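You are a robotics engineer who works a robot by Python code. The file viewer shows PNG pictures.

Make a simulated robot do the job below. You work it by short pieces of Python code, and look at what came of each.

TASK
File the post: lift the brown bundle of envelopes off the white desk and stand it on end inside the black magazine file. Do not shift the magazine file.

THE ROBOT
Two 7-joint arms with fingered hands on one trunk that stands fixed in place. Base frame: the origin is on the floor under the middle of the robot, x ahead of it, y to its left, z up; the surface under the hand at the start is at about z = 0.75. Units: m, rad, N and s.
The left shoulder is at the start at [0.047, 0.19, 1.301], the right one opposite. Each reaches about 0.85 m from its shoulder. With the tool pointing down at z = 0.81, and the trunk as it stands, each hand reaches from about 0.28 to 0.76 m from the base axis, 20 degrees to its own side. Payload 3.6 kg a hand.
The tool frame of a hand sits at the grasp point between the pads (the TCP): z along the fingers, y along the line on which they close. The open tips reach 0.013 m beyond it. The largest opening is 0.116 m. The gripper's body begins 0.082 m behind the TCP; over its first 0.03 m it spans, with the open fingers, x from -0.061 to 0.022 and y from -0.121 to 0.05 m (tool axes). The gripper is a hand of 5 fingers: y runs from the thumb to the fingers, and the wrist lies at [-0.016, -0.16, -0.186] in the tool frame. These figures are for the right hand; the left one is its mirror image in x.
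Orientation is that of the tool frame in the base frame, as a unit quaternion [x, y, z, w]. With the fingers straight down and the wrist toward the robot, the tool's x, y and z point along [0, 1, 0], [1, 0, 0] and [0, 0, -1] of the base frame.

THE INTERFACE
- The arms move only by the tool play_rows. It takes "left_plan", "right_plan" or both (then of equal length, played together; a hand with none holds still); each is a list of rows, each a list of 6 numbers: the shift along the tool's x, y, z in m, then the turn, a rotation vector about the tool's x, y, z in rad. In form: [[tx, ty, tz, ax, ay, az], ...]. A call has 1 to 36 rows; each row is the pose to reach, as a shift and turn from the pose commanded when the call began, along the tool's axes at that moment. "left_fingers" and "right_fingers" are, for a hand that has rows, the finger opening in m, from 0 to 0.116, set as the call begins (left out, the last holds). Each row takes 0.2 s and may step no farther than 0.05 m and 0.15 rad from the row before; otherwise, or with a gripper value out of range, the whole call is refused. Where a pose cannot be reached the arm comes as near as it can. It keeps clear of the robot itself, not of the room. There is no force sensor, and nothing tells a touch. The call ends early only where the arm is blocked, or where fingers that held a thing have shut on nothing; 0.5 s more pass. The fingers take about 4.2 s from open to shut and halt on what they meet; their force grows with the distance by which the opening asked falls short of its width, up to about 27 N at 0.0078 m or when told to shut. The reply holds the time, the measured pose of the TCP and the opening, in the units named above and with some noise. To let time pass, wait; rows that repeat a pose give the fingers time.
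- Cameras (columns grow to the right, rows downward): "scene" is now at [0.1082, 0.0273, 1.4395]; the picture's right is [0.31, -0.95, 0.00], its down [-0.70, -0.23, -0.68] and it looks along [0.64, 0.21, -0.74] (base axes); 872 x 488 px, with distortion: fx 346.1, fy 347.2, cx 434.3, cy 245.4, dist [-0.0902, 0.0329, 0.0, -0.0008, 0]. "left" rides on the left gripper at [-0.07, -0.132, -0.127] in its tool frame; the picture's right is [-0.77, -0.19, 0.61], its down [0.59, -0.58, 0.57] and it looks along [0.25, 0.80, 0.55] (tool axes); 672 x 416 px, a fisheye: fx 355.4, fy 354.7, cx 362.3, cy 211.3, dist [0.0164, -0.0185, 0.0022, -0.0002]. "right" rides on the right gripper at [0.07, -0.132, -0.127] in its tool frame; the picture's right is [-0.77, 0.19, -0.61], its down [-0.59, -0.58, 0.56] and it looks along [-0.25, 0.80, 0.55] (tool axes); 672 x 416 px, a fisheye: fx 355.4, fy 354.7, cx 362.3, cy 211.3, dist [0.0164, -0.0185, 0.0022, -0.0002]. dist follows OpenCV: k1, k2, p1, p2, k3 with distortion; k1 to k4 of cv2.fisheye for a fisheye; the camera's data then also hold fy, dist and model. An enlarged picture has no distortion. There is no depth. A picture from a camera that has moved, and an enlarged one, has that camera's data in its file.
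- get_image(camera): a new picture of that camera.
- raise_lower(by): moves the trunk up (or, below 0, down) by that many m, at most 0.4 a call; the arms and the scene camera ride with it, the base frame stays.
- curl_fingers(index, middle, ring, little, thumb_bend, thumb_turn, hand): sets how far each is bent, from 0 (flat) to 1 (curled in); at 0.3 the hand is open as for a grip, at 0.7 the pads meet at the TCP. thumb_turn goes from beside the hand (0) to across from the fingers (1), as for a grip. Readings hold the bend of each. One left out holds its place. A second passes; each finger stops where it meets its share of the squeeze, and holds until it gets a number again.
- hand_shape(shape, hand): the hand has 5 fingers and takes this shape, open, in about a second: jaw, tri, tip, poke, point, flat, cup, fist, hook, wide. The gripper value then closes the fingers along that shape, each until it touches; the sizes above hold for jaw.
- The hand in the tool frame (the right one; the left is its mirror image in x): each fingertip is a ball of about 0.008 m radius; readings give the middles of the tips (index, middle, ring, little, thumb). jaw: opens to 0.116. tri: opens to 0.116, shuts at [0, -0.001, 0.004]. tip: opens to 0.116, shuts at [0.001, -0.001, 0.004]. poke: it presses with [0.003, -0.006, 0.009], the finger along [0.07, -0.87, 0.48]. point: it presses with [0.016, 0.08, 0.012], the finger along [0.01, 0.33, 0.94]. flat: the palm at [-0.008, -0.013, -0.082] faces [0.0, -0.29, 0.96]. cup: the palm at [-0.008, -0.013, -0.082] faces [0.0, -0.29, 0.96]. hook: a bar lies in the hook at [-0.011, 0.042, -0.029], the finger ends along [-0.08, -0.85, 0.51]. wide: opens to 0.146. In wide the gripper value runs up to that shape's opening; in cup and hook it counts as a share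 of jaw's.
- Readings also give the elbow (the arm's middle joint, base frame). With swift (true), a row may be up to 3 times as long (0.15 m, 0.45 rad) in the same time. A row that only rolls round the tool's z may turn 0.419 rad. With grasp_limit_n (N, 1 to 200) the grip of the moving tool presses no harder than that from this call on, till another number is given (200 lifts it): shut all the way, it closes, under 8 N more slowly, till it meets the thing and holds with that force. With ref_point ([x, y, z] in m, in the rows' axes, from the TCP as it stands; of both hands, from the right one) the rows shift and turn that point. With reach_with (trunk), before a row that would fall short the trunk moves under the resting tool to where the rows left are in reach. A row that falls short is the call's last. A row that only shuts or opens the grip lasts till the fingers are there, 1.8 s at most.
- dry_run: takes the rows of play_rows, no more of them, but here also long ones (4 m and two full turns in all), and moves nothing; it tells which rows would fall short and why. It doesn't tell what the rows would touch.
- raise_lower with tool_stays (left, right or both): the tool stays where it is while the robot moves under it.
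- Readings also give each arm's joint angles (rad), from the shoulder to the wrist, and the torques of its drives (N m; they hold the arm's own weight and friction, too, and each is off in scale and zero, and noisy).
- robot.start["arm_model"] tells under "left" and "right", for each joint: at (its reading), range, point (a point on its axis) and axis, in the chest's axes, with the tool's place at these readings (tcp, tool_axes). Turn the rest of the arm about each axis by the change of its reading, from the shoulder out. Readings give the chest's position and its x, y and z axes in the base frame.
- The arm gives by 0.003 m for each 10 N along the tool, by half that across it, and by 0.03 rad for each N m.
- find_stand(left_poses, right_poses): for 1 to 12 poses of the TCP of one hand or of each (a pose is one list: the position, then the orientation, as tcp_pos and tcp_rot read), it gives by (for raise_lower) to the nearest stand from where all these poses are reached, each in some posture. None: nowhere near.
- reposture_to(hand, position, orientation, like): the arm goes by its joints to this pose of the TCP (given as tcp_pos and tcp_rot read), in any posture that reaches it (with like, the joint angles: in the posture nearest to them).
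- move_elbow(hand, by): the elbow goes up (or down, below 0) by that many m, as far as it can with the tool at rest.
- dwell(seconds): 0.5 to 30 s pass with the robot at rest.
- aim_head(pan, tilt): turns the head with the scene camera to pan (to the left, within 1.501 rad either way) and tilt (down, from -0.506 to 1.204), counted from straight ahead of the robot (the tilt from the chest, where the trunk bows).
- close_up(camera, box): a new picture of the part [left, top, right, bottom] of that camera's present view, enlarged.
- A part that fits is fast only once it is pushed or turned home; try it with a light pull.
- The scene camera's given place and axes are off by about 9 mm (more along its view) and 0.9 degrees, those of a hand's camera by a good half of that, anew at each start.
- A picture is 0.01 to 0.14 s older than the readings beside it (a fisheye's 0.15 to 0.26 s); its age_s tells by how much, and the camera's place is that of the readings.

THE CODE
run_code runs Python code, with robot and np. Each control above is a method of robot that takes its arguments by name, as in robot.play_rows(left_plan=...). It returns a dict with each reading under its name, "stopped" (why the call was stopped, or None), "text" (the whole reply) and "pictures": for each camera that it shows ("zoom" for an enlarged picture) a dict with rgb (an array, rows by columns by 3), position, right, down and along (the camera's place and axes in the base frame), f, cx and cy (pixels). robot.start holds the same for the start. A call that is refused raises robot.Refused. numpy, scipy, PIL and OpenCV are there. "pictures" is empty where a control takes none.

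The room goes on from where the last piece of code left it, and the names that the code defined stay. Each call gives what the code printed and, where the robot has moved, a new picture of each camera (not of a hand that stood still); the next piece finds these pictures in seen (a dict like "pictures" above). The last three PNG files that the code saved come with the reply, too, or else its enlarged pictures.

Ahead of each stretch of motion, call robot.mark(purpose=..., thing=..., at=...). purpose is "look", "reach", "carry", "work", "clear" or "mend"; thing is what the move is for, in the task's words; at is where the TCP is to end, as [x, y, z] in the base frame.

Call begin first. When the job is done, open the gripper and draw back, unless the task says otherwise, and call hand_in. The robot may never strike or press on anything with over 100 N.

Request:
begin()

```text
The code runs in /workdir/runs/start0.
t: 0.0
left_tcp_pos: [0.5102, 0.3134, 1.3252]
left_tcp_rot: [0.707, 0.707, 0.001, 0.0]
left_gripper_width: 0.116
left_shape: jaw
left_bend: [0.3, 0.3, 0.3, 0.3, 0.3, 0.98]
left_fingertips: [[-0.0085, 0.0661, 0.0043], [0.0095, 0.0657, 0.0055], [0.0274, 0.0659, 0.0004], [0.0435, 0.0661, -0.0203], [-0.0009, -0.067, 0.0039]]
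left_joint angles: [0.958, 1.138, 0.084, 1.911, 1.093, -1.873, 0.504]
left_joint torques: [13.34, 7.29, 5.17, 0.33, -0.63, 1.38, 0.02]
left_elbow: [0.2343, 0.4416, 1.2745]
right_tcp_pos: [0.4597, -0.1194, 1.2655]
right_tcp_rot: [0.707, 0.707, 0.0, 0.0]
right_gripper_width: 0.1159
right_shape: jaw
right_bend: [0.3, 0.3, 0.3, 0.3, 0.3, 0.98]
right_fingertips: [[0.0092, 0.066, 0.0044], [-0.0093, 0.0664, 0.0054], [-0.0278, 0.0659, 0.0], [-0.0436, 0.0655, -0.0203], [-0.0005, -0.0667, 0.0042]]
right_joint angles: [1.23, 0.942, -0.433, 2.32, 1.035, -2.011, 1.206]
right_joint torques: [9.08, 6.64, 7.81, -1.03, -1.3, 0.46, -0.09]
right_elbow: [0.301, -0.3748, 1.2914]
trunk travel left (down, up): [-0.486, 0.276]
chest position: [0.0116, 0.0007, 1.293]
chest axes: [[0.9994, -0.0002, -0.0352], [0.0002, 1.0, -0.0001], [0.0352, 0.0001, 0.9994]]
head pan, tilt: [0.314, 0.829]
at 0 s; pictures: scene, right, left
```

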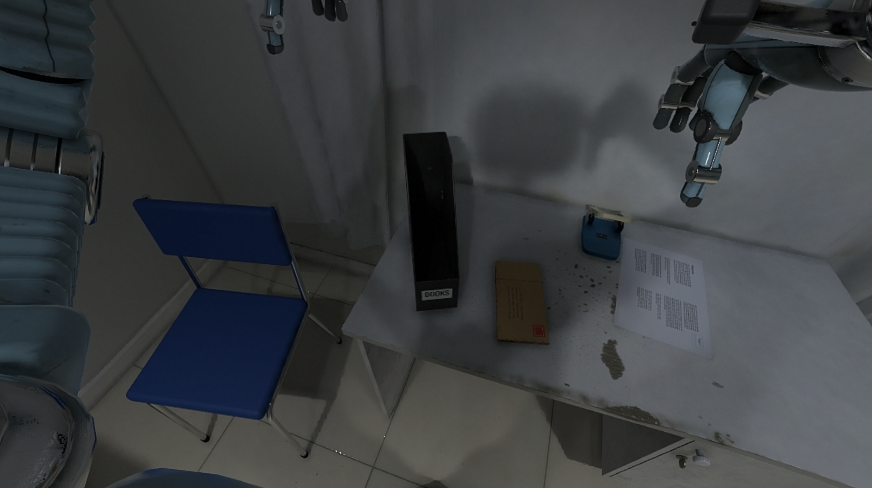

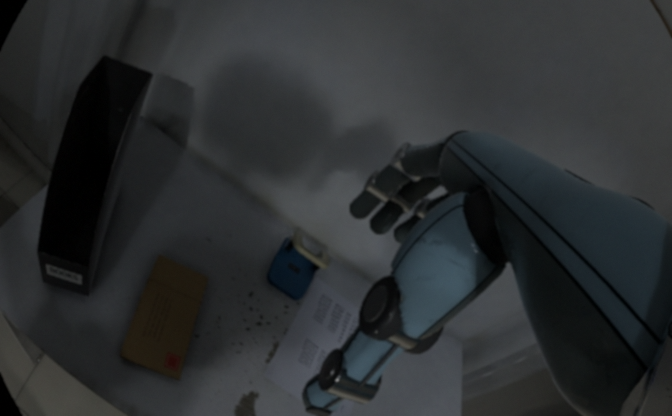

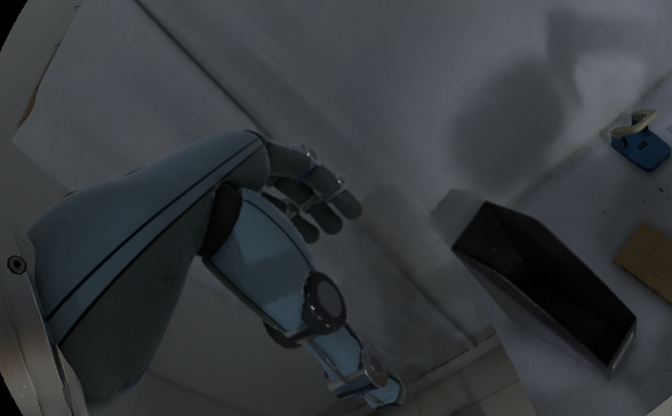

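```python
import cv2, json
from PIL import Image
S=robot.start
print(S.keys())
print(json.dumps(S['arm_model'],default=lambda o:np.asarray(o).tolist()))
for k,p in S['pictures'].items():
    print(k,{a:(b if a!='rgb' else b.shape) for a,b in p.items()})
def enh(rgb,g=0.55):
    return (255*(rgb/255.)**g).astype(np.uint8)
z1=robot.close_up(camera='scene',box=[460,240,590,360])['pictures']['zoom']
z2=robot.close_up(camera='scene',box=[360,115,520,325])['pictures']['zoom']
print({a:(b if a!='rgb' else b.shape) for a,b in z1.items()})
print({a:(b if a!='rgb' else b.shape) for a,b in z2.items()})
Image.fromarray(enh(z1['rgb'])).save('z1.png');Image.fromarray(enh(z2['rgb'],.45)).save('z2.png')
```

```text
dict_keys(['stopped', 'text', 't', 'left_tcp_pos', 'left_tcp_rot', 'left_gripper_width', 'left_shape', 'left_bend', 'left_fingertips', 'left_joint angles', 'left_joint torques', 'left_elbow', 'right_tcp_pos', 'right_tcp_rot', 'right_gripper_width', 'right_shape', 'right_bend', 'right_fingertips', 'right_joint angles', 'right_joint torques', 'right_elbow', 'trunk travel left (down, up)', 'chest position', 'chest axes', 'head pan, tilt', 'pictures', 'arm_model'])
{"left": {"at": [0.95749, 1.13883, 0.08412, 1.91148, 1.0924, -1.87204, 0.50475], "range": [[-1.15192, 2.96706], [-0.40143, 2.56563], [-2.56563, 2.56563], [0.03491, 2.51327], [-2.86234, 2.86234], [-2.00713, 2.00713], [-3.00197, 3.00197]], "point": [[0.0196, 0.1244, 0.0001], [0.036, 0.1899, 0.0083], [0.0872, 0.2671, -0.0055], [0.2218, 0.4413, -0.0135], [0.2705, 0.4195, 0.0671], [0.3311, 0.329, 0.2299], [0.3732, 0.329, 0.1946]], "axis": [[0.0001, -0.9553, -0.2956], [0.5753, -0.2418, 0.7814], [-0.5466, -0.8243, 0.1474], [0.6547, -0.5304, -0.5386], [-0.3095, 0.462, -0.8311], [-0.3109, -0.8752, -0.3707], [-0.7663, 0.0001, 0.6425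]], "slides": [false, false, false, false, false, false, false], "tcp": [0.4976, 0.3128, 0.0493], "tool_axes": [[0.0003, 1.0, 0.0001], [0.9994, -0.0003, 0.0353], [0.0353, 0.0001, -0.9994]]}, "right": {"at": [1.23133, 0.94283, -0.43302, 2.31902, 1.03481, -2.00975, 1.20585], "range": [[-1.15192, 2.96706], [-0.40143, 2.56563], [-2.56563, 2.56563], [0.03491, 2.51327], [-2.86234, 2.86234], [-2.00713, 2.00713], [-3.00197, 3.00197]], "point": [[0.0196, -0.1247, 0.0001], [0.0386, -0.1888, 0.0129], [0.1092, -0.2498, 0.0057], [0.2898, -0.3761, 0.0074], [0.3057, -0.3012, 0.0664], [0.2826, -0.1356, 0.1684], [0.3247, -0.1356, 0.133]], "axis": [[-0.0001, -0.9554, 0.2954], [-0.3327, -0.2785, -0.9009], [0.7547, -0.6515, -0.0773], [-0.3736, -0.5237, 0.7656], [-0.1182, 0.8455, 0.5207], [0.6003, -0.3569, 0.7158], [0.7663, 0.0001, -0.6425]], "slides": [false, false, false, false, false, false, false], "tcp": [0.4491, -0.1194, -0.0122], "tool_axes": [[-0.0001, 1.0, 0.0], [0.9994, 0.0002, 0.0352], [0.0352, 0.0, -0.9994]]}}
scene {'position': array([0.1082, 0.0273, 1.4395]), 'right': array([ 0.3092, -0.951 ,  0.    ]), 'down': array([-0.7014, -0.2281, -0.6753]), 'along': array([ 0.6422,  0.2088, -0.7375]), 'f': 346.1, 'cx': 434.3, 'cy': 245.4, 'fy': 347.2, 'dist': array([-0.0902,  0.0329,  0.    , -0.0008,  0.    ]), 'model': 'radial', 'age_s': 0.104, 'rgb': (488, 872, 3)}
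right {'position': array([ 0.3267, -0.0497,  1.3908]), 'right': array([ 0.187 , -0.7687,  0.6116]), 'down': array([-0.5772, -0.5897, -0.5647]), 'along': array([ 0.7949, -0.2475, -0.554 ]), 'f': 355.4, 'cx': 362.3, 'cy': 211.3, 'fy': 354.7, 'dist': array([ 0.0164, -0.0185,  0.0022, -0.0002]), 'model': 'fisheye', 'age_s': 0.178, 'rgb': (416, 672, 3)}
left {'position': array([0.3779, 0.2433, 1.4514]), 'right': array([-0.187 , -0.7692, -0.611 ]), 'down': array([-0.5773,  0.5893, -0.5652]), 'along': array([ 0.7948,  0.247 , -0.5543]), 'f': 355.4, 'cx': 362.3, 'cy': 211.3, 'fy': 354.7, 'dist': array([ 0.0164, -0.0185,  0.0022, -0.0002]), 'model': 'fisheye', 'age_s': 0.21, 'rgb': (416, 672, 3)}
{'position': array([0.1082, 0.0273, 1.4395]), 'right': array([ 0.3092, -0.951 ,  0.    ]), 'down': array([-0.7014, -0.2281, -0.6753]), 'along': array([ 0.6422,  0.2088, -0.7375]), 'f': 1372.4, 'cx': 67.5, 'cy': 21.7, 'age_s': 0.104, 'rgb': (487, 872, 3)}
{'position': array([0.1082, 0.0273, 1.4395]), 'right': array([ 0.3092, -0.951 ,  0.    ]), 'down': array([-0.7014, -0.2281, -0.6753]), 'along': array([ 0.6422,  0.2088, -0.7375]), 'f': 793.4, 'cx': 422.3, 'cy': 303.3, 'age_s': 0.104, 'rgb': (487, 872, 3)}
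at 0 s; pictures: z1.png, z2.png
```

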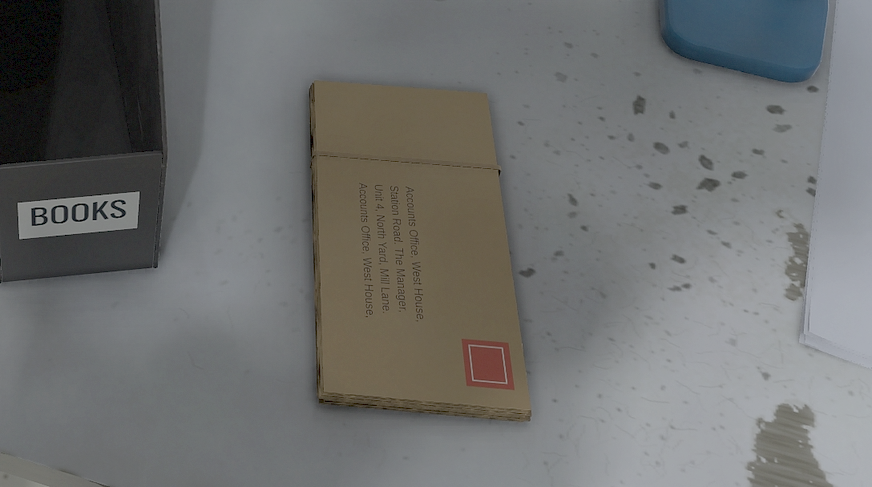

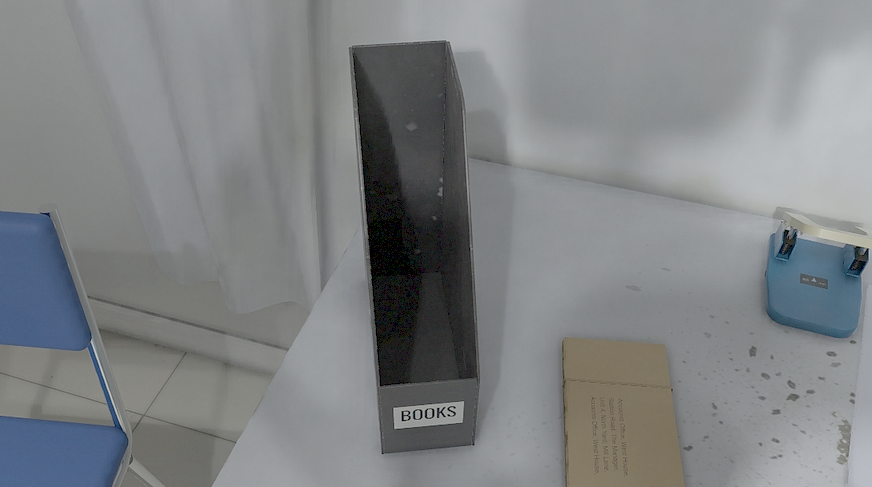

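```python
z3=robot.close_up(camera='right',box=[90,240,240,395])['pictures']['zoom']
z4=robot.close_up(camera='right',box=[10,40,200,310])['pictures']['zoom']
z5=robot.close_up(camera='left',box=[430,185,672,395])['pictures']['zoom']
for z in (z3,z4,z5): print({a:(b if a!='rgb' else b.shape) for a,b in z.items()})
Image.fromarray(enh(z3['rgb'],.45)).save('z3.png');Image.fromarray(enh(z4['rgb'],.45)).save('z4.png');Image.fromarray(enh(z5['rgb'],.45)).save('z5.png')
```

```text
{'position': array([ 0.3267, -0.0497,  1.3908]), 'right': array([ 0.187 , -0.7687,  0.6116]), 'down': array([-0.5772, -0.5897, -0.5647]), 'along': array([ 0.7949, -0.2475, -0.554 ]), 'f': 912.2, 'cx': 998.7, 'cy': -40.3, 'age_s': 0.178, 'rgb': (672, 672, 3)}
{'position': array([ 0.3267, -0.0497,  1.3908]), 'right': array([ 0.187 , -0.7687,  0.6116]), 'down': array([-0.5772, -0.5897, -0.5647]), 'along': array([ 0.7949, -0.2475, -0.554 ]), 'f': 506.4, 'cx': 915.5, 'cy': 443.6, 'age_s': 0.178, 'rgb': (672, 672, 3)}
{'position': array([0.3779, 0.2433, 1.4514]), 'right': array([-0.187 , -0.7692, -0.611 ]), 'down': array([-0.5773,  0.5893, -0.5652]), 'along': array([ 0.7948,  0.247 , -0.5543]), 'f': 565.5, 'cx': -109.3, 'cy': 132.2, 'age_s': 0.21, 'rgb': (672, 672, 3)}
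at 0 s; pictures: z3.png, z4.png, z5.png
```

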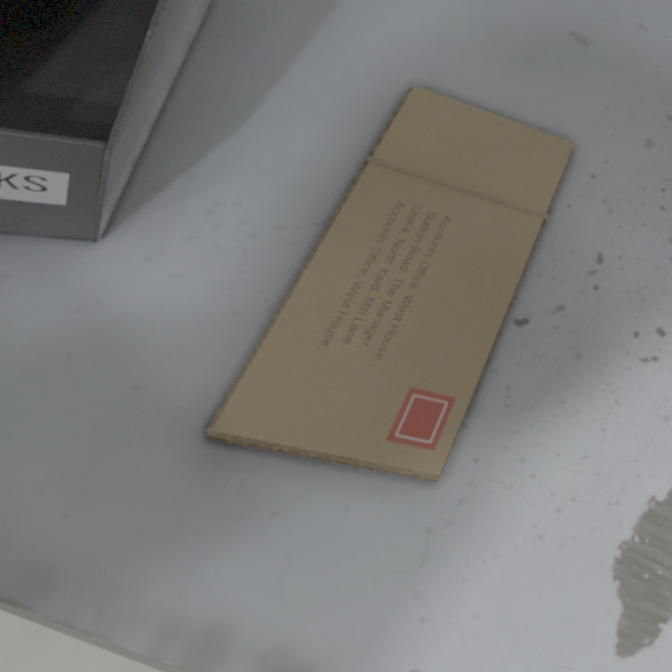

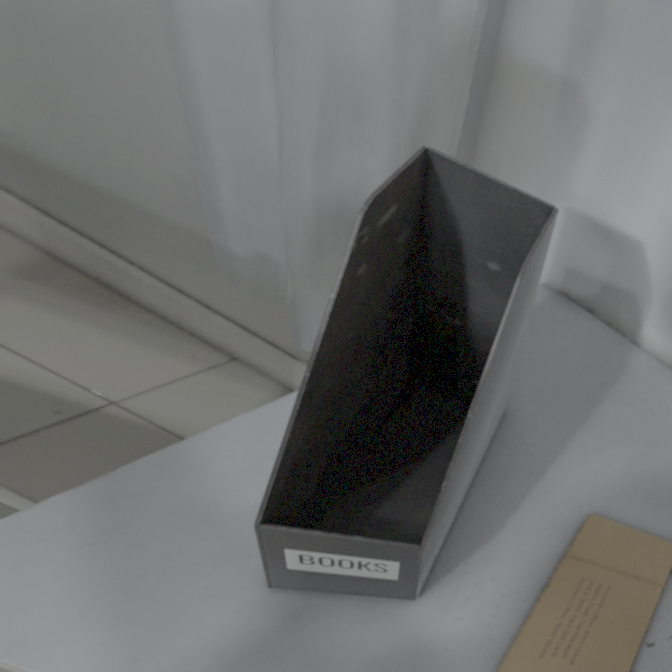

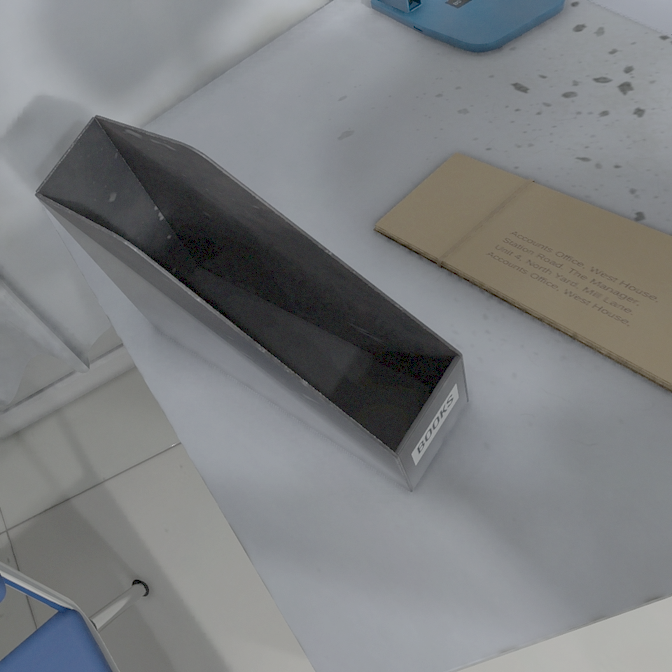

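```python
from scipy.spatial.transform import Rotation as Rot
from scipy.optimize import least_squares
np.set_printoptions(precision=4,suppress=True,linewidth=150)
def ray(p,u,v):
    if 'dist' in p and p.get('model') is not None:
        K=np.array([[p['f'],0,p['cx']],[0,p.get('fy',p['f']),p['cy']],[0,0,1]])
        pt=np.array([[[u,v]]],float)
        if p['model']=='fisheye': x,y=cv2.fisheye.undistortPoints(pt,K,np.array(p['dist']))[0,0]
        else: x,y=cv2.undistortPoints(pt,K,np.array(p['dist']))[0,0]
    else:
        x=(u-p['cx'])/p['f'];y=(v-p['cy'])/p['f']
    d=x*p['right']+y*p['down']+p['along']
    return np.array(p['position']),d/np.linalg.norm(d)
def proj(p,X):
    X=np.atleast_2d(X)-p['position']
    c=np.stack([X@p['right'],X@p['down'],X@p['along']],1)
    if 'dist' in p and p.get('model') is not None:
        K=np.array([[p['f'],0,p['cx']],[0,p.get('fy',p['f']),p['cy']],[0,0,1]])
        if p['model']=='fisheye': return cv2.fisheye.projectPoints(c[None].astype(float),np.zeros(3),np.zeros(3),K,np.array(p['dist']))[0][0]
        return cv2.projectPoints(c,np.zeros(3),np.zeros(3),K,np.array(p['dist']))[0][:,0]
    return np.stack([p['cx']+p['f']*c[:,0]/c[:,2],p['cy']+p['f']*c[:,1]/c[:,2]],1)
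def tri(obs):
    A=np.zeros((3,3));b=np.zeros(3);rs=[ray(*o) for o in obs]
    for o,d in rs:
        M=np.eye(3)-np.outer(d,d);A+=M;b+=M@o
    X=np.linalg.solve(A,b)
    return X,[round(float(np.linalg.norm(np.cross(X-o,d))),4) for o,d in rs]
def onz(p,u,v,z):
    o,d=ray(p,u,v);return o+d*(z-o[2])/d[2]
P={'bFL':[(z1,315,81),(z3,414,85),(z5,375,226)],
'bFR':[(z1,488,93),(z3,575,144),(z5,457,152)],
'bNR':[(z1,531,410),(z3,440,475)],
'bNL':[(z1,321,393),(z3,207,432)],
'stamp':[(z1,488.5,364),(z3,421,419)],
'fBTL':[(z2,350,46),(z4,425,146),(z5,36,193)],
'fBTR':[(z2,447,41),(z4,557,208),(z5,97,116)],
'fFTL':[(z2,378,385),(z4,257,524),(z5,396,455)],
'fFTR':[(z2,478,378),(z4,421,545),(z5,462,355)],
'fFBL':[(z2,382,454),(z4,270,587),(z5,412,490)],
'fFBR':[(z2,474,445),(z4,415,599),(z5,468,399)],
'kneeR':[(z2,464,110),(z4,523,270),(z5,196,150)],
'kneeL':[(z4,362,208),(z5,130,244)],
'spot':[(z1,526,272),(z3,521,322),(z5,640,216)],
}
for k,o in P.items(): print(k,*tri(o))
```

```text
bFL [0.6999 0.0535 0.7544] [0.0041, 0.0026, 0.003]
bFR [ 0.7244 -0.055   0.7545] [0.0038, 0.0024, 0.0028]
bNR [ 0.5044 -0.1027  0.7672] [0.002, 0.002]
bNL [0.4782 0.0042 0.7693] [0.0025, 0.0025]
stamp [ 0.5223 -0.0773  0.7711] [0.0016, 0.0016]
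fBTL [0.7254 0.3001 1.0562] [0.0028, 0.0047, 0.0023]
fBTR [0.7627 0.2166 1.0559] [0.0024, 0.0034, 0.0011]
fFTL [0.5018 0.1979 0.8576] [0.0041, 0.0052, 0.0021]
fFTR [0.5392 0.1147 0.8573] [0.0028, 0.0031, 0.0016]
fFBL [0.5011 0.1985 0.7429] [0.0035, 0.0044, 0.002]
fFBR [0.5406 0.1136 0.7426] [0.0032, 0.0035, 0.002]
kneeR [0.6789 0.1763 1.0462] [0.0017, 0.0023, 0.0021]
kneeL [0.6369 0.2605 1.0482] [0.0028, 0.0028]
spot [ 0.6048 -0.0945  0.7424] [0.0029, 0.0028, 0.0022]
at 0 s; pictures: none, as the robot has not moved
```

```python
def zoomat(cam,X,half=24,pic=None):
    p=pic if pic is not None else robot.get_image(camera=cam)['pictures'][cam]
    u,v=proj(p,np.array(X,float))[0]
    H,W=p['rgb'].shape[:2]
    u=np.clip(u,half,W-half);v=np.clip(v,half,H-half)
    return robot.close_up(camera=cam,box=[int(u-half),int(v-half),int(u+half),int(v+half)])['pictures']['zoom']
def tile(z,uv,r=40,s=4,g=.5,label='',marks=None):
    u,v=int(round(uv[0])),int(round(uv[1]))
    im=cv2.copyMakeBorder(z['rgb'],r,r,r,r,cv2.BORDER_CONSTANT)
    u=int(np.clip(u,0,z['rgb'].shape[1]));v=int(np.clip(v,0,z['rgb'].shape[0]))
    c=im[v:v+2*r,u:u+2*r].astype(float)
    c=np.clip(c/max(np.percentile(c,99.5),1),0,1)**g*255
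    c=cv2.resize(c.astype(np.uint8),None,fx=s,fy=s,interpolation=cv2.INTER_CUBIC)
    st=20 if r<=60 else 40
    for k in range((u-r)//st*st+st,u+r,st):
        x=int((k-(u-r)+.5)*s);cv2.line(c,(x,0),(x,8),(255,255,0),1);cv2.putText(c,str(k),(x-12,20),0,.35,(255,255,0),1)
    for k in range((v-r)//st*st+st,v+r,st):
        y=int((k-(v-r)+.5)*s);cv2.line(c,(0,y),(8,y),(255,255,0),1);cv2.putText(c,str(k),(10,y+4),0,.35,(255,255,0),1)
    for m in (marks if marks is not None else [uv]):
        cv2.circle(c,(int((m[0]-(u-r)+.5)*s),int((m[1]-(v-r)+.5)*s)),2,(255,0,0),-1)
    cv2.putText(c,label,(40,2*r*s-8),0,.5,(0,255,0),1)
    return c
def mosaic(ts,n,name):
    while len(ts)%n: ts=ts+[np.zeros_like(ts[0])]
    Image.fromarray(np.vstack([np.hstack(ts[i:i+n]) for i in range(0,len(ts),n)])).save(name)
ts=[]
for k in ['bFL','bFR','bNR','bNL','spot']:
    for i,(z,u,v) in enumerate(P[k]): ts.append(tile(z,(u,v),r=20,s=6,label=k+str(i)))
mosaic(ts,5,'m1.png')
ts=[]
for k in ['fBTL','fBTR','fFTL','fFTR','fFBL','fFBR']:
    for i,(z,u,v) in enumerate(P[k]): ts.append(tile(z,(u,v),r=20,s=5,label=k+str(i)))
mosaic(ts,6,'m2.png')
z6=robot.close_up(camera='scene',box=[320,290,740,488])['pictures']['zoom']
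Image.fromarray(enh(z6['rgb'])).save('z6.png')
sc=S['pictures']['scene']
for uv in [(342,330),(500,376),(700,432),(825,260),(460,183)]: print(uv,onz(sc,*uv,.75))
```

```text
(342, 330) [0.4027 0.3393 0.75  ]
(500, 376) [ 0.4087 -0.0156  0.75  ]
(700, 432) [ 0.4117 -0.401   0.75  ]
(825, 260) [ 0.9917 -0.8249  0.75  ]
(460, 183) [0.9948 0.2278 0.75  ]
at 0 s; pictures: m1.png, m2.png, z6.png
```

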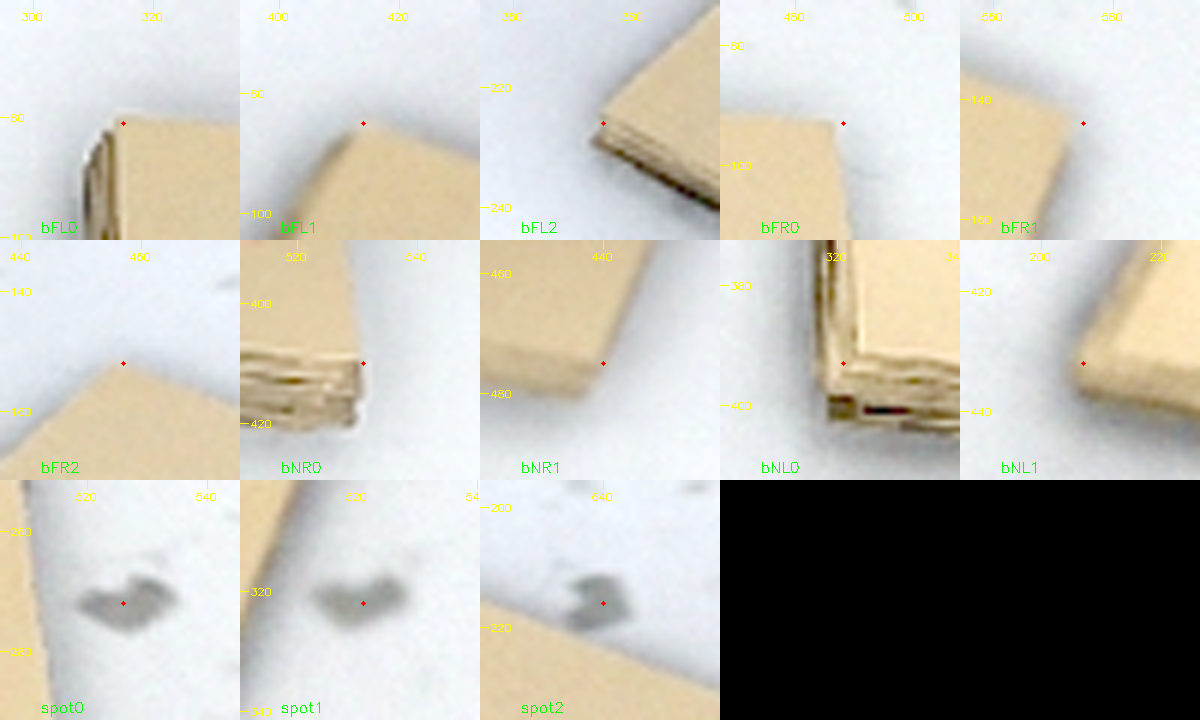

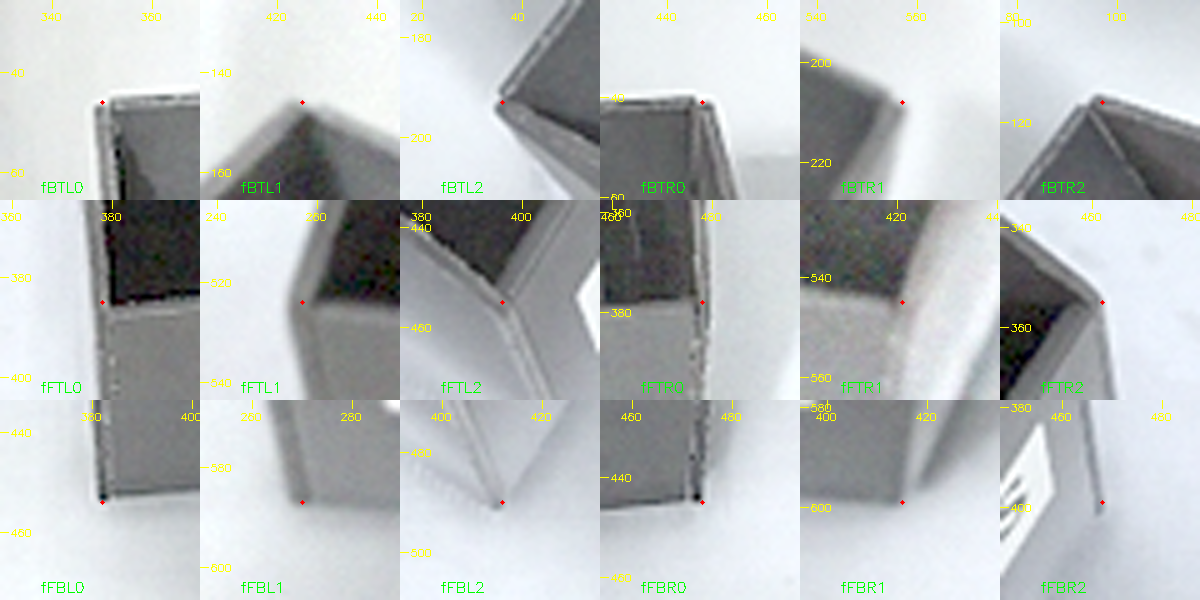

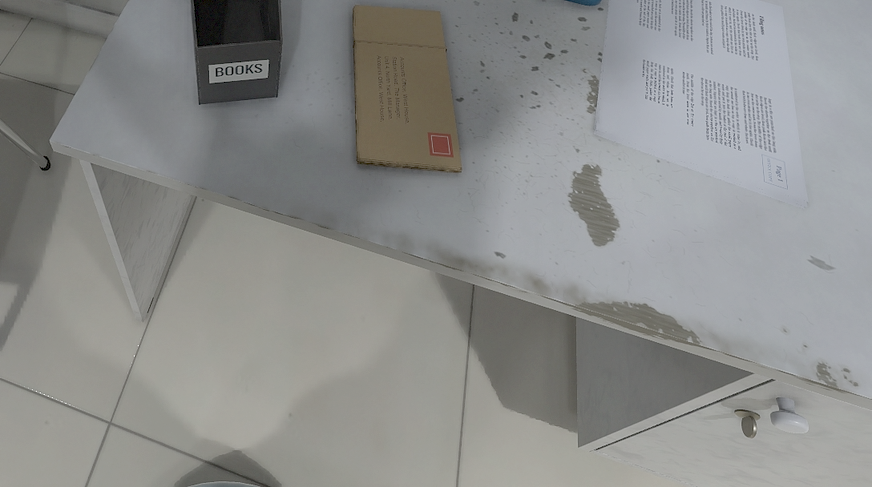

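```python
def tiles(cam,step=110,region=None):
    p=robot.get_image(camera=cam)['pictures'][cam];H,W=p['rgb'].shape[:2]
    x0,y0,x1,y1=region if region else (0,0,W,H)
    out=[]
    sx=int(step*1.7) if cam=='scene' else step
    for y in np.linspace(y0,y1-step,int(np.ceil((y1-y0)/step*1.1))):
        for x in np.linspace(x0,x1-sx,int(np.ceil((x1-x0)/sx*1.1))):
            try: out.append(robot.close_up(camera=cam,box=[int(x),int(y),int(x+sx),int(y+step)])['pictures']['zoom'])
            except robot.Refused as e: print(e)
    return out
def ortho(zs,z,xr,yr,res):
    xs=np.arange(xr[1],xr[0],-res);ys=np.arange(yr[1],yr[0],-res)
    X,Y=np.meshgrid(xs,ys,indexing='ij');W=np.stack([X,Y,np.full_like(X,z)],-1)
    out=np.zeros(X.shape+(3,),np.uint8);best=np.full(X.shape,-1.)
    for p in zs:
        D=W-p['position'];a=D@p['along'];u=p['cx']+p['f']*(D@p['right'])/a;v=p['cy']+p['f']*(D@p['down'])/a
        h,w=p['rgb'].shape[:2];sc_=np.minimum(np.minimum(u,w-1-u),np.minimum(v,h-1-v));sc_[a<=0]=-1
        im=cv2.remap(p['rgb'],u.astype(np.float32),v.astype(np.float32),cv2.INTER_LINEAR)
        m=(sc_>best)&(sc_>0);out[m]=im[m];best[m]=sc_[m]
    return out
T0={'scene':tiles('scene',110,(200,110,760,488)),'right':tiles('right',130,(0,30,400,416)),'left':tiles('left',130,(380,90,672,416))}
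print({k:len(v) for k,v in T0.items()})
O={k:ortho(v,.75,(.36,.92),(-.36,.40),.001) for k,v in T0.items()}
for k in O: Image.fromarray(enh(O[k])).save('o_'+k+'.png')
```

```text
{'scene': 16, 'right': 16, 'left': 9}
at 0 s; pictures: o_scene.png, o_right.png, o_left.png
```

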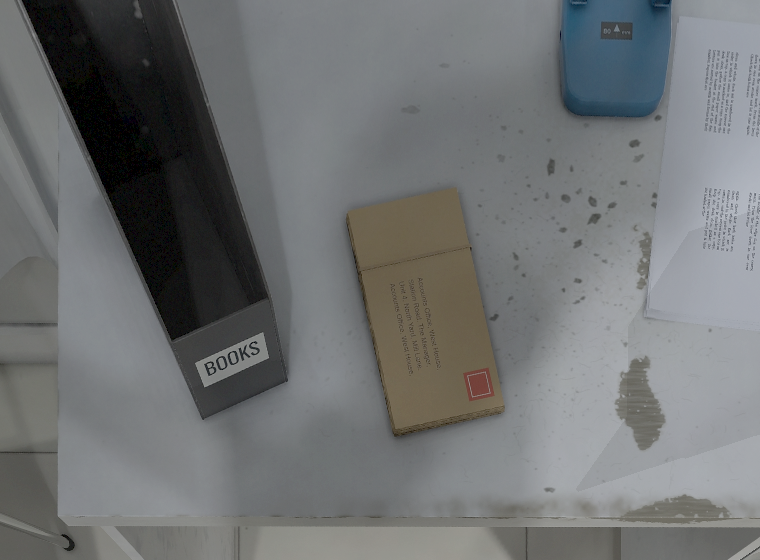

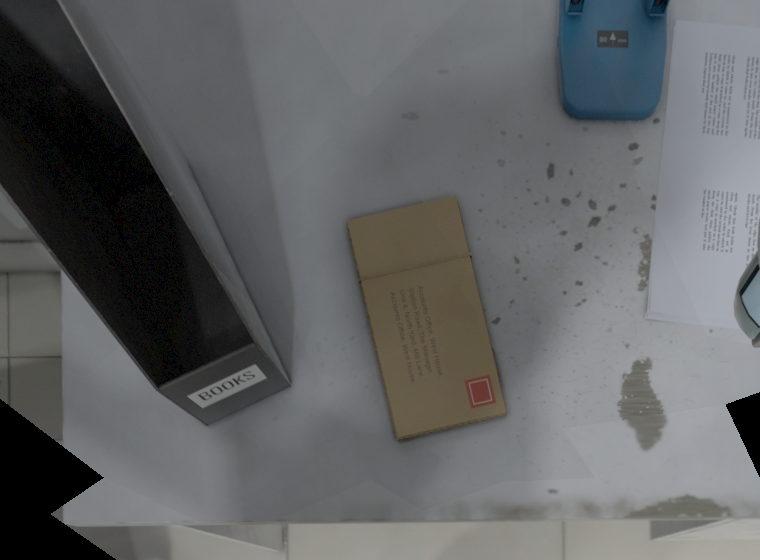

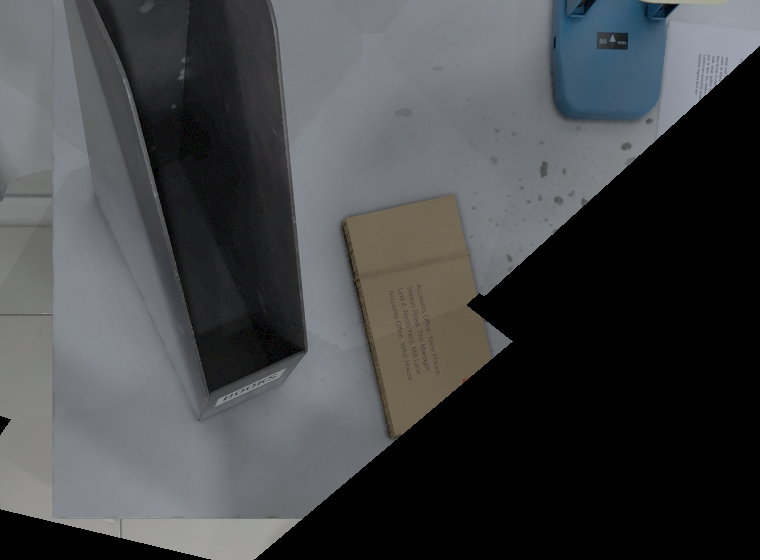

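```python
AM=S['arm_model']
def fk(hand,q,cp=None,ca=None,full=False):
    m=AM[hand];cp=np.array(S['chest position'] if cp is None else cp);C=np.array(S['chest axes'] if ca is None else ca).T
    R=np.eye(3);t=np.zeros(3);pts=[]
    for i in range(7):
        a=np.array(m['axis'][i]);a=a/np.linalg.norm(a);p=np.array(m['point'][i])
        pts.append(cp+C@(R@p+t))
        Ri=Rot.from_rotvec(a*(q[i]-m['at'][i])).as_matrix()
        t=R@(p-Ri@p)+t;R=R@Ri
    pos=cp+C@(R@np.array(m['tcp'])+t);Rt=C@R@np.array(m['tool_axes']).T
    return (pos,Rt,np.array(pts)) if full else (pos,Rt)
def ik(hand,pos,Rt,q0,dz=0,w=0.01):
    rg=np.array(AM[hand]['range']);cp=np.array(S['chest position'])+[0,0,dz]
    def f(q):
        p,R=fk(hand,q,cp)
        return np.r_[(p-pos)*10,Rot.from_matrix(R@Rt.T).as_rotvec()*2,w*(q-q0)]
    r=least_squares(f,np.clip(q0,rg[:,0]+.03,rg[:,1]-.03),bounds=(rg[:,0]+.02,rg[:,1]-.02))
    p,R,pts=fk(hand,r.x,cp,full=True)
    return r.x,np.linalg.norm(p-pos),np.linalg.norm(Rot.from_matrix(R@Rt.T).as_rotvec()),pts
def frame(y,z):
    z=np.array(z,float);z/=np.linalg.norm(z);y=np.array(y,float);y-=z*(y@z);y/=np.linalg.norm(y)
    return np.stack([np.cross(y,z),y,z],1)
def hv(deg): return np.array([np.cos(np.radians(deg)),np.sin(np.radians(deg)),0])
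UP=np.array([0,0,1.])
rng=np.random.default_rng(0)
def sols(hand,pos,Rt,dz=0,n=14):
    rg=np.array(AM[hand]['range']);out=[]
    for i in range(n):
        q0=np.array(S[hand+'_joint angles']) if i==0 else rng.uniform(rg[:,0],rg[:,1])*.7
        q,e,er,pts=ik(hand,np.array(pos),Rt,q0,dz)
        if e<.003 and er<.02: out.append((i,q,pts[3],np.min(np.minimum(q-rg[:,0],rg[:,1]-q))))
    return out
def show(name,hand,pos,Rt,dz=0):
    print(name,hand,'dz',dz,'wrist',np.array(pos)+Rt@np.array([.016*(1 if hand=='left' else -1),-.16,-.186]))
    ss=sols(hand,pos,Rt,dz)
    for s in [s for s in ss if s[0]==0]+sorted(ss,key=lambda s:-s[3])[:4]: print('   ',s[0],s[1].round(2),'elbow',s[2].round(2),'margin %.2f'%s[3])
fd=hv(24.5);fl=hv(114.5)
for dz in (0,):
    show('drag','right',[.65,-.01,.775],frame(hv(12.5),-UP-.2*hv(12.5)),dz)
    show('pinch palm-up','left',[.375,-.05,.755],frame(-UP,hv(-40)),dz)
    show('pinch palm-up','right',[.375,-.09,.755],frame(-UP,hv(50)),dz)
    show('place','left',[.57,.18,.95],frame(-fl,fd-UP),dz)
    show('place','right',[.57,.18,.95],frame(fl,fd-UP),dz)
```

```text
drag right dz 0 wrist [ 0.5359 -0.0517  0.9888]
    0 [ 0.97  0.13 -0.98  0.52  0.6  -0.58  0.55] elbow [ 0.3  -0.16  1.12] margin 0.49
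    8 [ 1.15  0.17 -1.71  0.53 -2.05  0.42 -2.29] elbow [ 0.32 -0.16  1.15] margin 0.49
    7 [ 1.08  0.17 -1.43  0.53 -2.25  0.49 -2.4 ] elbow [ 0.32 -0.17  1.14] margin 0.49
    1 [ 1.2   0.16 -1.91  0.53  1.25 -0.36  0.9 ] elbow [ 0.33 -0.16  1.16] margin 0.49
    0 [ 0.97  0.13 -0.98  0.52  0.6  -0.58  0.55] elbow [ 0.3  -0.16  1.12] margin 0.49
pinch palm-up left dz 0 wrist [0.2222 0.0573 0.915 ]
    0 [-0.39 -0.38 -0.16  1.66  0.23 -0.81  2.12] elbow [-0.05  0.07  1.02] margin 0.02
    5 [ 0.25  0.48 -1.21  1.69 -0.14 -0.72 -2.35] elbow [0.12 0.31 1.01] margin 0.66
    8 [ 0.06  0.37 -0.95  1.68 -0.05 -0.7  -2.73] elbow [0.06 0.28 0.99] margin 0.27
    0 [-0.39 -0.38 -0.16  1.66  0.23 -0.81  2.12] elbow [-0.05  0.07  1.02] margin 0.02
    4 [-0.39 -0.38 -0.16  1.66  0.23 -0.81  2.12] elbow [-0.05  0.07  1.02] margin 0.02
pinch palm-up right dz 0 wrist [ 0.2432 -0.2222  0.915 ]
    0 [-0.27  0.05 -0.02  1.72  0.73 -1.04  1.98] elbow [-0.04 -0.21  0.99] margin 0.46
    11 [-0.24  0.27 -0.22  1.72  0.79 -0.87  2.19] elbow [-0.03 -0.27  0.99] margin 0.67
    7 [-0.25  0.23 -0.19  1.72  0.78 -0.9   2.15] elbow [-0.03 -0.26  0.99] margin 0.63
    1 [-0.18  0.47 -0.43  1.72 -2.33  0.71 -0.73] elbow [-0.01 -0.32  1.01] margin 0.54
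    2 [-0.15  0.53 -0.5   1.72 -2.33  0.66 -0.65] elbow [-0.   -0.34  1.02] margin 0.53
place left dz 0 wrist [0.3943 0.2757 1.0928]
    0 [ 0.48  1.05 -0.77  1.82  0.69 -0.36 -0.52] elbow [0.17 0.44 1.15] margin 0.70
    7 [ 0.45  1.03 -0.73  1.82  0.73 -0.38 -0.58] elbow [0.16 0.44 1.15] margin 0.70
    0 [ 0.48  1.05 -0.77  1.82  0.69 -0.36 -0.52] elbow [0.17 0.44 1.15] margin 0.70
    13 [ 0.52  1.08 -0.83  1.82  0.63 -0.33 -0.42] elbow [0.17 0.45 1.16] margin 0.69
    6 [ 0.69  1.17 -1.1   1.83  0.22 -0.26  0.12] elbow [0.19 0.45 1.2 ] margin 0.69
place right dz 0 wrist [ 0.527  -0.0154  1.0928]
    0 [ 0.84  0.09 -0.5   1.03  1.38 -0.98 -2.  ] elbow [ 0.28 -0.17  1.09] margin 0.50
    10 [ 1.3   0.38 -1.58  1.05 -0.32  0.44  0.67] elbow [ 0.35 -0.21  1.22] margin 0.79
    4 [ 1.32  0.38 -1.62  1.05 -0.25  0.44  0.63] elbow [ 0.35 -0.21  1.22] margin 0.79
    8 [ 1.45  0.36 -1.89  1.05  0.34  0.44  0.25] elbow [ 0.36 -0.19  1.25] margin 0.68
    11 [ 0.98  0.27 -0.91  1.04 -1.35  0.74  1.14] elbow [ 0.31 -0.2   1.13] margin 0.67
at 0 s; pictures: none, as the robot has not moved
```

```python
def hp(im):
    g=cv2.cvtColor(im,cv2.COLOR_RGB2GRAY).astype(np.float32)
    return cv2.GaussianBlur(g,(0,0),1.0)/(cv2.GaussianBlur(g,(0,0),8)+2)
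def match(A,B,u,v,r=14,s=14):
    t=A[v-r:v+r+1,u-r:u+r+1];w=B[v-r-s:v+r+s+1,u-r-s:u+r+s+1]
    m=cv2.matchTemplate(w,t,cv2.TM_CCOEFF_NORMED);_,mx,_,(i,j)=cv2.minMaxLoc(m)
    if not(0<i<2*s and 0<j<2*s): return None,0
    di=.5*(m[j,i-1]-m[j,i+1])/(m[j,i-1]-2*mx+m[j,i+1]);dj=.5*(m[j-1,i]-m[j+1,i])/(m[j-1,i]-2*mx+m[j+1,i])
    return (u-s+i+di,v-s+j+dj),mx
H={k:hp(v) for k,v in O.items()}
def o2w(u,v,z=.75,x1=.92,y1=.40,res=.001): return np.array([x1-v*res,y1-u*res,z])
C0=S['pictures']
def camR(p):
    U,_,Vt=np.linalg.svd(np.stack([p['right'],p['down'],p['along']],1));return U@Vt
OBS=[] # (point, cam, view, pic, world direction, weight)
def addw(name,cam,view,pic,Xw,w=1):
    d=Xw-pic['position'];OBS.append((name,cam,view,pic,d/np.linalg.norm(d),w))
def addp(name,cam,view,pic,u,v,w=1): OBS.append((name,cam,view,pic,ray(pic,u,v)[1],w))
feat={'d1':(410,110),'d2':(551,167),'d3':(570,198),'d4':(503,158),'d5':(634,146),'d6':(594,214),'d7':(518,257),'d8':(578,243),'d9':(641,366),'d10':(648,438),'d11':(549,489),'d12':(444,65),'d13':(563,330),'d14':(714,70),'d15':(712,235),
't1':(481,384),'t2':(405,290),'t3':(422,365)}
for n,(u,v) in feat.items():
    addw(n,'scene',0,C0['scene'],o2w(u,v));s=n
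    for c in ('right','left'):
        m,q=match(H['scene'],H[c],u,v,r=12 if n[0]=='d' else 18)
        if m and q>.7 and O[c][int(m[1])-12:int(m[1])+12,int(m[0])-12:int(m[0])+12].sum(2).min()>0:
            addw(n,c,0,C0[c],o2w(*m));s+='  %s (%.1f %.1f) %.2f'%(c,m[0]-u,m[1]-v,q)
    print(s)
P2={'tFL':[(z1,314.5,80.5),(z3,414,84.5),(z5,375,224.5)],'tFR':[(z1,486.5,92.7),(z3,573,143.5),(z5,456.5,152)],
'tNR':[(z1,530.5,409.5),(z3,439.5,476)],'tNL':[(z1,323,391),(z3,210,430)],
'fBTL':[(z2,348.5,45),(z4,424.5,145.5),(z5,34.5,193.5)],'fBTR':[(z2,447.5,40),(z4,558,208),(z5,96,114.5)],
'fFTL':[(z2,376.5,386),(z4,254.5,525),(z5,396,456.5)],'fFTR':[(z2,479.5,378.5),(z4,423,546),(z5,462.5,355)],
'fFBL':[(z2,380.5,454),(z4,268,587.5),(z5,411,491.5)],'fFBR':[(z2,474.5,445),(z4,417,599),(z5,468.5,401.5)]}
for n,o in P2.items():
    for c,(z,u,v) in zip(('scene','right','left'),o): addp(n,c,0,z,u,v,.6)
def filepts(f,zd):
    c=np.array([f[0],f[1],zd]);d=hv(f[2]);l=hv(f[2]+90);W,D,Hb,Hf=f[3:7]
    return {'fFBL':c+l*W/2,'fFBR':c-l*W/2,'fFTL':c+l*W/2+UP*Hf,'fFTR':c-l*W/2+UP*Hf,'fBTL':c+l*W/2+UP*Hb+d*D,'fBTR':c-l*W/2+UP*Hb+d*D}
def BA(verbose=True):
    names=sorted({o[0] for o in OBS if o[0][0] in 'dtp'});cams=['scene','right','left']
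    views=sorted({(o[1],o[2]) for o in OBS})
    init=[]
    for n in names:
        o=[o for o in OBS if o[0]==n][0];init+=list((o[3]['position']+o[4]*(.75-o[3]['position'][2])/o[4][2]))
    x0=np.r_[np.zeros(18),.75,.012,[.52,.156,24.5,.093,.246,.31,.113],np.zeros(6*len(views)),init];nv=27+6*len(views)
    Rs=[camR(o[3]) for o in OBS]
    def unpack(x):
        pts=filepts(x[20:27],x[18])
        for i,n in enumerate(names):
            p=x[nv+3*i:nv+3*i+3].copy()
            if n[0]!='p': p[2]=x[18]+(x[19] if n[0]=='t' else 0)
            pts[n]=p
        return pts
    def f(x):
        pts=unpack(x);r=[];E={}
        for j,(c,v) in enumerate(views):
            e=x[6*cams.index(c):][:6]+x[27+6*j:][:6];E[(c,v)]=(e[:3],Rot.from_rotvec(e[3:]).as_matrix())
        for o,R in zip(OBS,Rs):
            t,dR=E[(o[1],o[2])];d=R@dR@R.T@o[4];v=pts[o[0]]-(o[3]['position']+R@t)
            r+=list(np.cross(v/np.linalg.norm(v),d)/.0008*o[5])
        for i,c in enumerate(cams):
            k=1 if c=='scene' else .55
            r+=list(x[6*i:6*i+3]/(np.array([.0045,.0045,.007])*k))+list(x[6*i+3:6*i+6]/(.009*k))
        for j in range(len(views)): r+=list(x[27+6*j:][:3]/.0004)+list(x[30+6*j:][:3]/.0012)
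        r+=[(x[18]-.75)/.02]+[(x[nv+3*i+2]-.75)*(0 if n[0]=='p' else 1) for i,n in enumerate(names)]
        return np.array(r)
    r=least_squares(f,x0,x_scale='jac');x=r.x;sd=np.sqrt(np.diag(np.linalg.pinv(r.jac.T@r.jac)))
    CAL={c:x[6*i:6*i+6] for i,c in enumerate(cams)};pts=unpack(x)
    VC={v:CAL[v[0]]+x[27+6*j:][:6] for j,v in enumerate(views)}
    if verbose:
        print('cost',r.cost,'n',len(OBS),'desk %.4f+-%.4f thick %.4f+-%.4f'%(x[18],sd[18],x[19],sd[19]),'file',x[20:27],sd[20:23])
        for i,c in enumerate(cams): print(c,CAL[c],sd[6*i:6*i+6])
        e=np.linalg.norm(r.fun[:3*len(OBS)].reshape(-1,3),axis=1)
        print([(OBS[i][:3],round(e[i],1)) for i in np.argsort(-e)[:6]])
    return CAL,VC,pts,x[18],x[19],x[20:27]
CAL,VC,PT,ZD,TH,FILE=BA()
for n in ['tFL','tFR','tNR','tNL']: print(n,PT[n])
```

```text
d1  right (-0.4 6.2) 0.99  left (-6.5 3.0) 0.99
d2  right (-0.2 4.0) 1.00  left (-7.2 2.4) 0.99
d3  right (0.1 3.6) 0.98  left (-7.6 1.8) 0.80
d4  right (-0.0 4.7) 0.98  left (-6.9 2.4) 0.96
d5  right (-1.1 3.1) 0.99
d6  right (0.1 3.0) 1.00
d7  right (1.1 3.6) 0.98
d8  right (0.6 2.8) 0.99
d9  right (2.2 1.4) 0.99
d10  right (2.3 0.3) 0.97
d11  right (3.5 1.6) 0.96
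d12  right (-0.9 6.2) 0.98  left (-6.8 3.2) 0.98
d13  right (1.7 2.4) 0.94
d14  right (-2.9 2.9) 0.95
d15  right (-0.7 1.6) 0.83
t1  right (1.4 7.1) 0.89
t2  right (0.3 8.3) 0.94  left (-1.3 7.1) 0.96
t3  right (1.3 7.7) 0.95  left (-1.0 6.2) 0.96
cost 12.333323385269173 n 71 desk 0.7464+-0.0087 thick 0.0138+-0.0012 file [ 0.5193  0.155  24.5131  0.0935  0.2483  0.31    0.1128] [0.004  0.0024 0.2469]
scene [ 0.004   0.0018 -0.0004 -0.0011 -0.0052 -0.0025] [0.0023 0.0028 0.0032 0.0034 0.0035 0.0031]
right [ 0.0006 -0.0018 -0.0004 -0.002   0.0019  0.0063] [0.0021 0.0021 0.0027 0.0034 0.0033 0.0032]
left [ 0.0004  0.0015 -0.0001  0.0008  0.0028 -0.0068] [0.0023 0.002  0.0028 0.0033 0.0034 0.0029]
[(('fFBR', 'right', 0), np.float64(1.8)), (('fFBR', 'left', 0), np.float64(1.2)), (('fFTL', 'scene', 0), np.float64(1.0)), (('fFBL', 'scene', 0), np.float64(1.0)), (('fFTL', 'right', 0), np.float64(1.0)), (('fFBR', 'scene', 0), np.float64(1.0))]
tFL [0.6973 0.0526 0.7602]
tFR [ 0.721  -0.0541  0.7602]
tNR [ 0.5073 -0.103   0.7602]
tNL [0.4833 0.0045 0.7602]
at 0 s; pictures: none, as the robot has not moved
```

```python
from scipy.spatial.transform import Slerp, RotationSpline
from scipy.interpolate import PchipInterpolator, CubicSpline
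CMD={'right':(np.array(S['right_tcp_pos']),Rot.from_quat(S['right_tcp_rot']).as_matrix())}
def rows(poses,start=None):
    p0,R0=start if start else CMD['right']
    return [[float(v) for v in np.r_[R0.T@(p-p0),Rot.from_matrix(R0.T@R).as_rotvec()]] for p,R in poses]
def ease(n,a=.25,b=.3):
    t=np.linspace(0,1,1001);v=np.minimum(1,np.minimum(t/a,(1-t)/b));v=np.sin(v*np.pi/2)
    s=np.cumsum(v);s/=s[-1];return np.interp(np.arange(1,n+1)/n,t,s)
def line(A,B,n,**k):
    sl=Slerp([0,1],Rot.from_matrix([A[1],B[1]]))
    return [(A[0]+(B[0]-A[0])*s,sl(min(s,1)).as_matrix()) for s in ease(n,**k)]
def steps(poses,start=None):
    ps=[start if start else CMD['right']]+poses
    return (max(np.linalg.norm(a[0]-b[0]) for a,b in zip(ps,ps[1:])),max(Rot.from_matrix(a[1].T@b[1]).magnitude() for a,b in zip(ps,ps[1:])))
def report(r):
    p,R=CMD['right'];Rm=Rot.from_quat(r['right_tcp_rot']).as_matrix()
    print('stopped',r['stopped'],'t',r['t'],'pos',r['right_tcp_pos'],'err',np.array(r['right_tcp_pos'])-p,'roterr',Rot.from_matrix(Rm@R.T).as_rotvec())
    for k in ['right_gripper_width','right_bend','right_fingertips','right_joint angles','right_joint torques','right_elbow','chest position']: print(' ',k,r.get(k))
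def play(poses,**k):
    global LAST
    r=robot.play_rows(right_plan=rows(poses),**k);CMD['right']=poses[-1];LAST=r;report(r)
    if r['stopped']: print(r['text'])
    return r
far=(PT['tFL']+PT['tFR'])/2;near=(PT['tNL']+PT['tNR'])/2
a=(far-near)/np.linalg.norm(far-near);print('yaw',np.degrees(np.arctan2(a[1],a[0])))
def dragR(yaw,pitch=11,roll=6):
    d=hv(yaw);th=np.radians(pitch)
    R=frame(d,-UP*np.cos(th)-d*np.sin(th))
    return Rot.from_rotvec(d*np.radians(roll)).as_matrix()@R
Rd=dragR(12.7)
tips=np.array(S['right_fingertips']);print((tips@Rd.T))
mid=far+a*(.008+.014);mid[2]=ZD+.0095
ph=mid-Rd@tips[1];print('hook tcp',ph)
print(robot.dry_run(right_plan=rows([(ph+UP*.035,Rd),(ph,Rd)]))['text'])
q=Rot.from_matrix(Rd).as_quat()
Rp=frame(-UP,hv(65));Rf=frame(fl,fd*.8-UP*.6)
def pq(p,R): return [float(v) for v in np.r_[p,Rot.from_matrix(R).as_quat()]]
print(robot.find_stand(right_poses=[pq(ph,Rd),pq([.365,-.11,.752],Rp),pq([.557,.172,.94],Rf),pq([.557,.172,1.08],Rf)])['text'])
for dz in (0,-.05,-.1): print(dz,ik('right',ph,Rd,np.array(S['right_joint angles']),dz)[:3])
```

```text
yaw 12.77983583641101
[[ 0.06    0.0247 -0.0159]
 [ 0.0642  0.0069 -0.0188]
 [ 0.0689 -0.0115 -0.0154]
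 [ 0.0762 -0.0281  0.0028]
 [-0.0643 -0.0159  0.0085]]
hook tcp [ 0.6664 -0.0028  0.7747]
right hand would fall short: row 2 (row 2: the arm is stretched; short by 0.014 m and 0.0 rad; the last pose is in reach with the trunk moved by -0.1 m; with reach_with the robot looks for a place from which the rows are in reach)
right fingertips at the last pose, as now bent (base frame): [[0.726, 0.022, 0.758], [0.73, 0.003, 0.757], [0.735, -0.014, 0.76], [0.743, -0.031, 0.777], [0.601, -0.018, 0.784]]
by: -0.2
0 (array([ 1.0576,  0.0302, -0.9288,  0.1968,  1.0244, -0.4056,  0.1428]), np.float64(0.005299053699129995), np.float64(0.015539223198290299))
-0.05 (array([ 0.9884,  0.215 , -0.8854,  0.6705,  0.7255, -0.6652,  0.4618]), np.float64(3.687813051843762e-05), np.float64(0.00010218555227308131))
-0.1 (array([ 0.9975,  0.3166, -0.8823,  0.9075,  0.7008, -0.8238,  0.5616]), np.float64(2.131871327651549e-05), np.float64(5.860880140977942e-05))
at 0 s; pictures: scene
```

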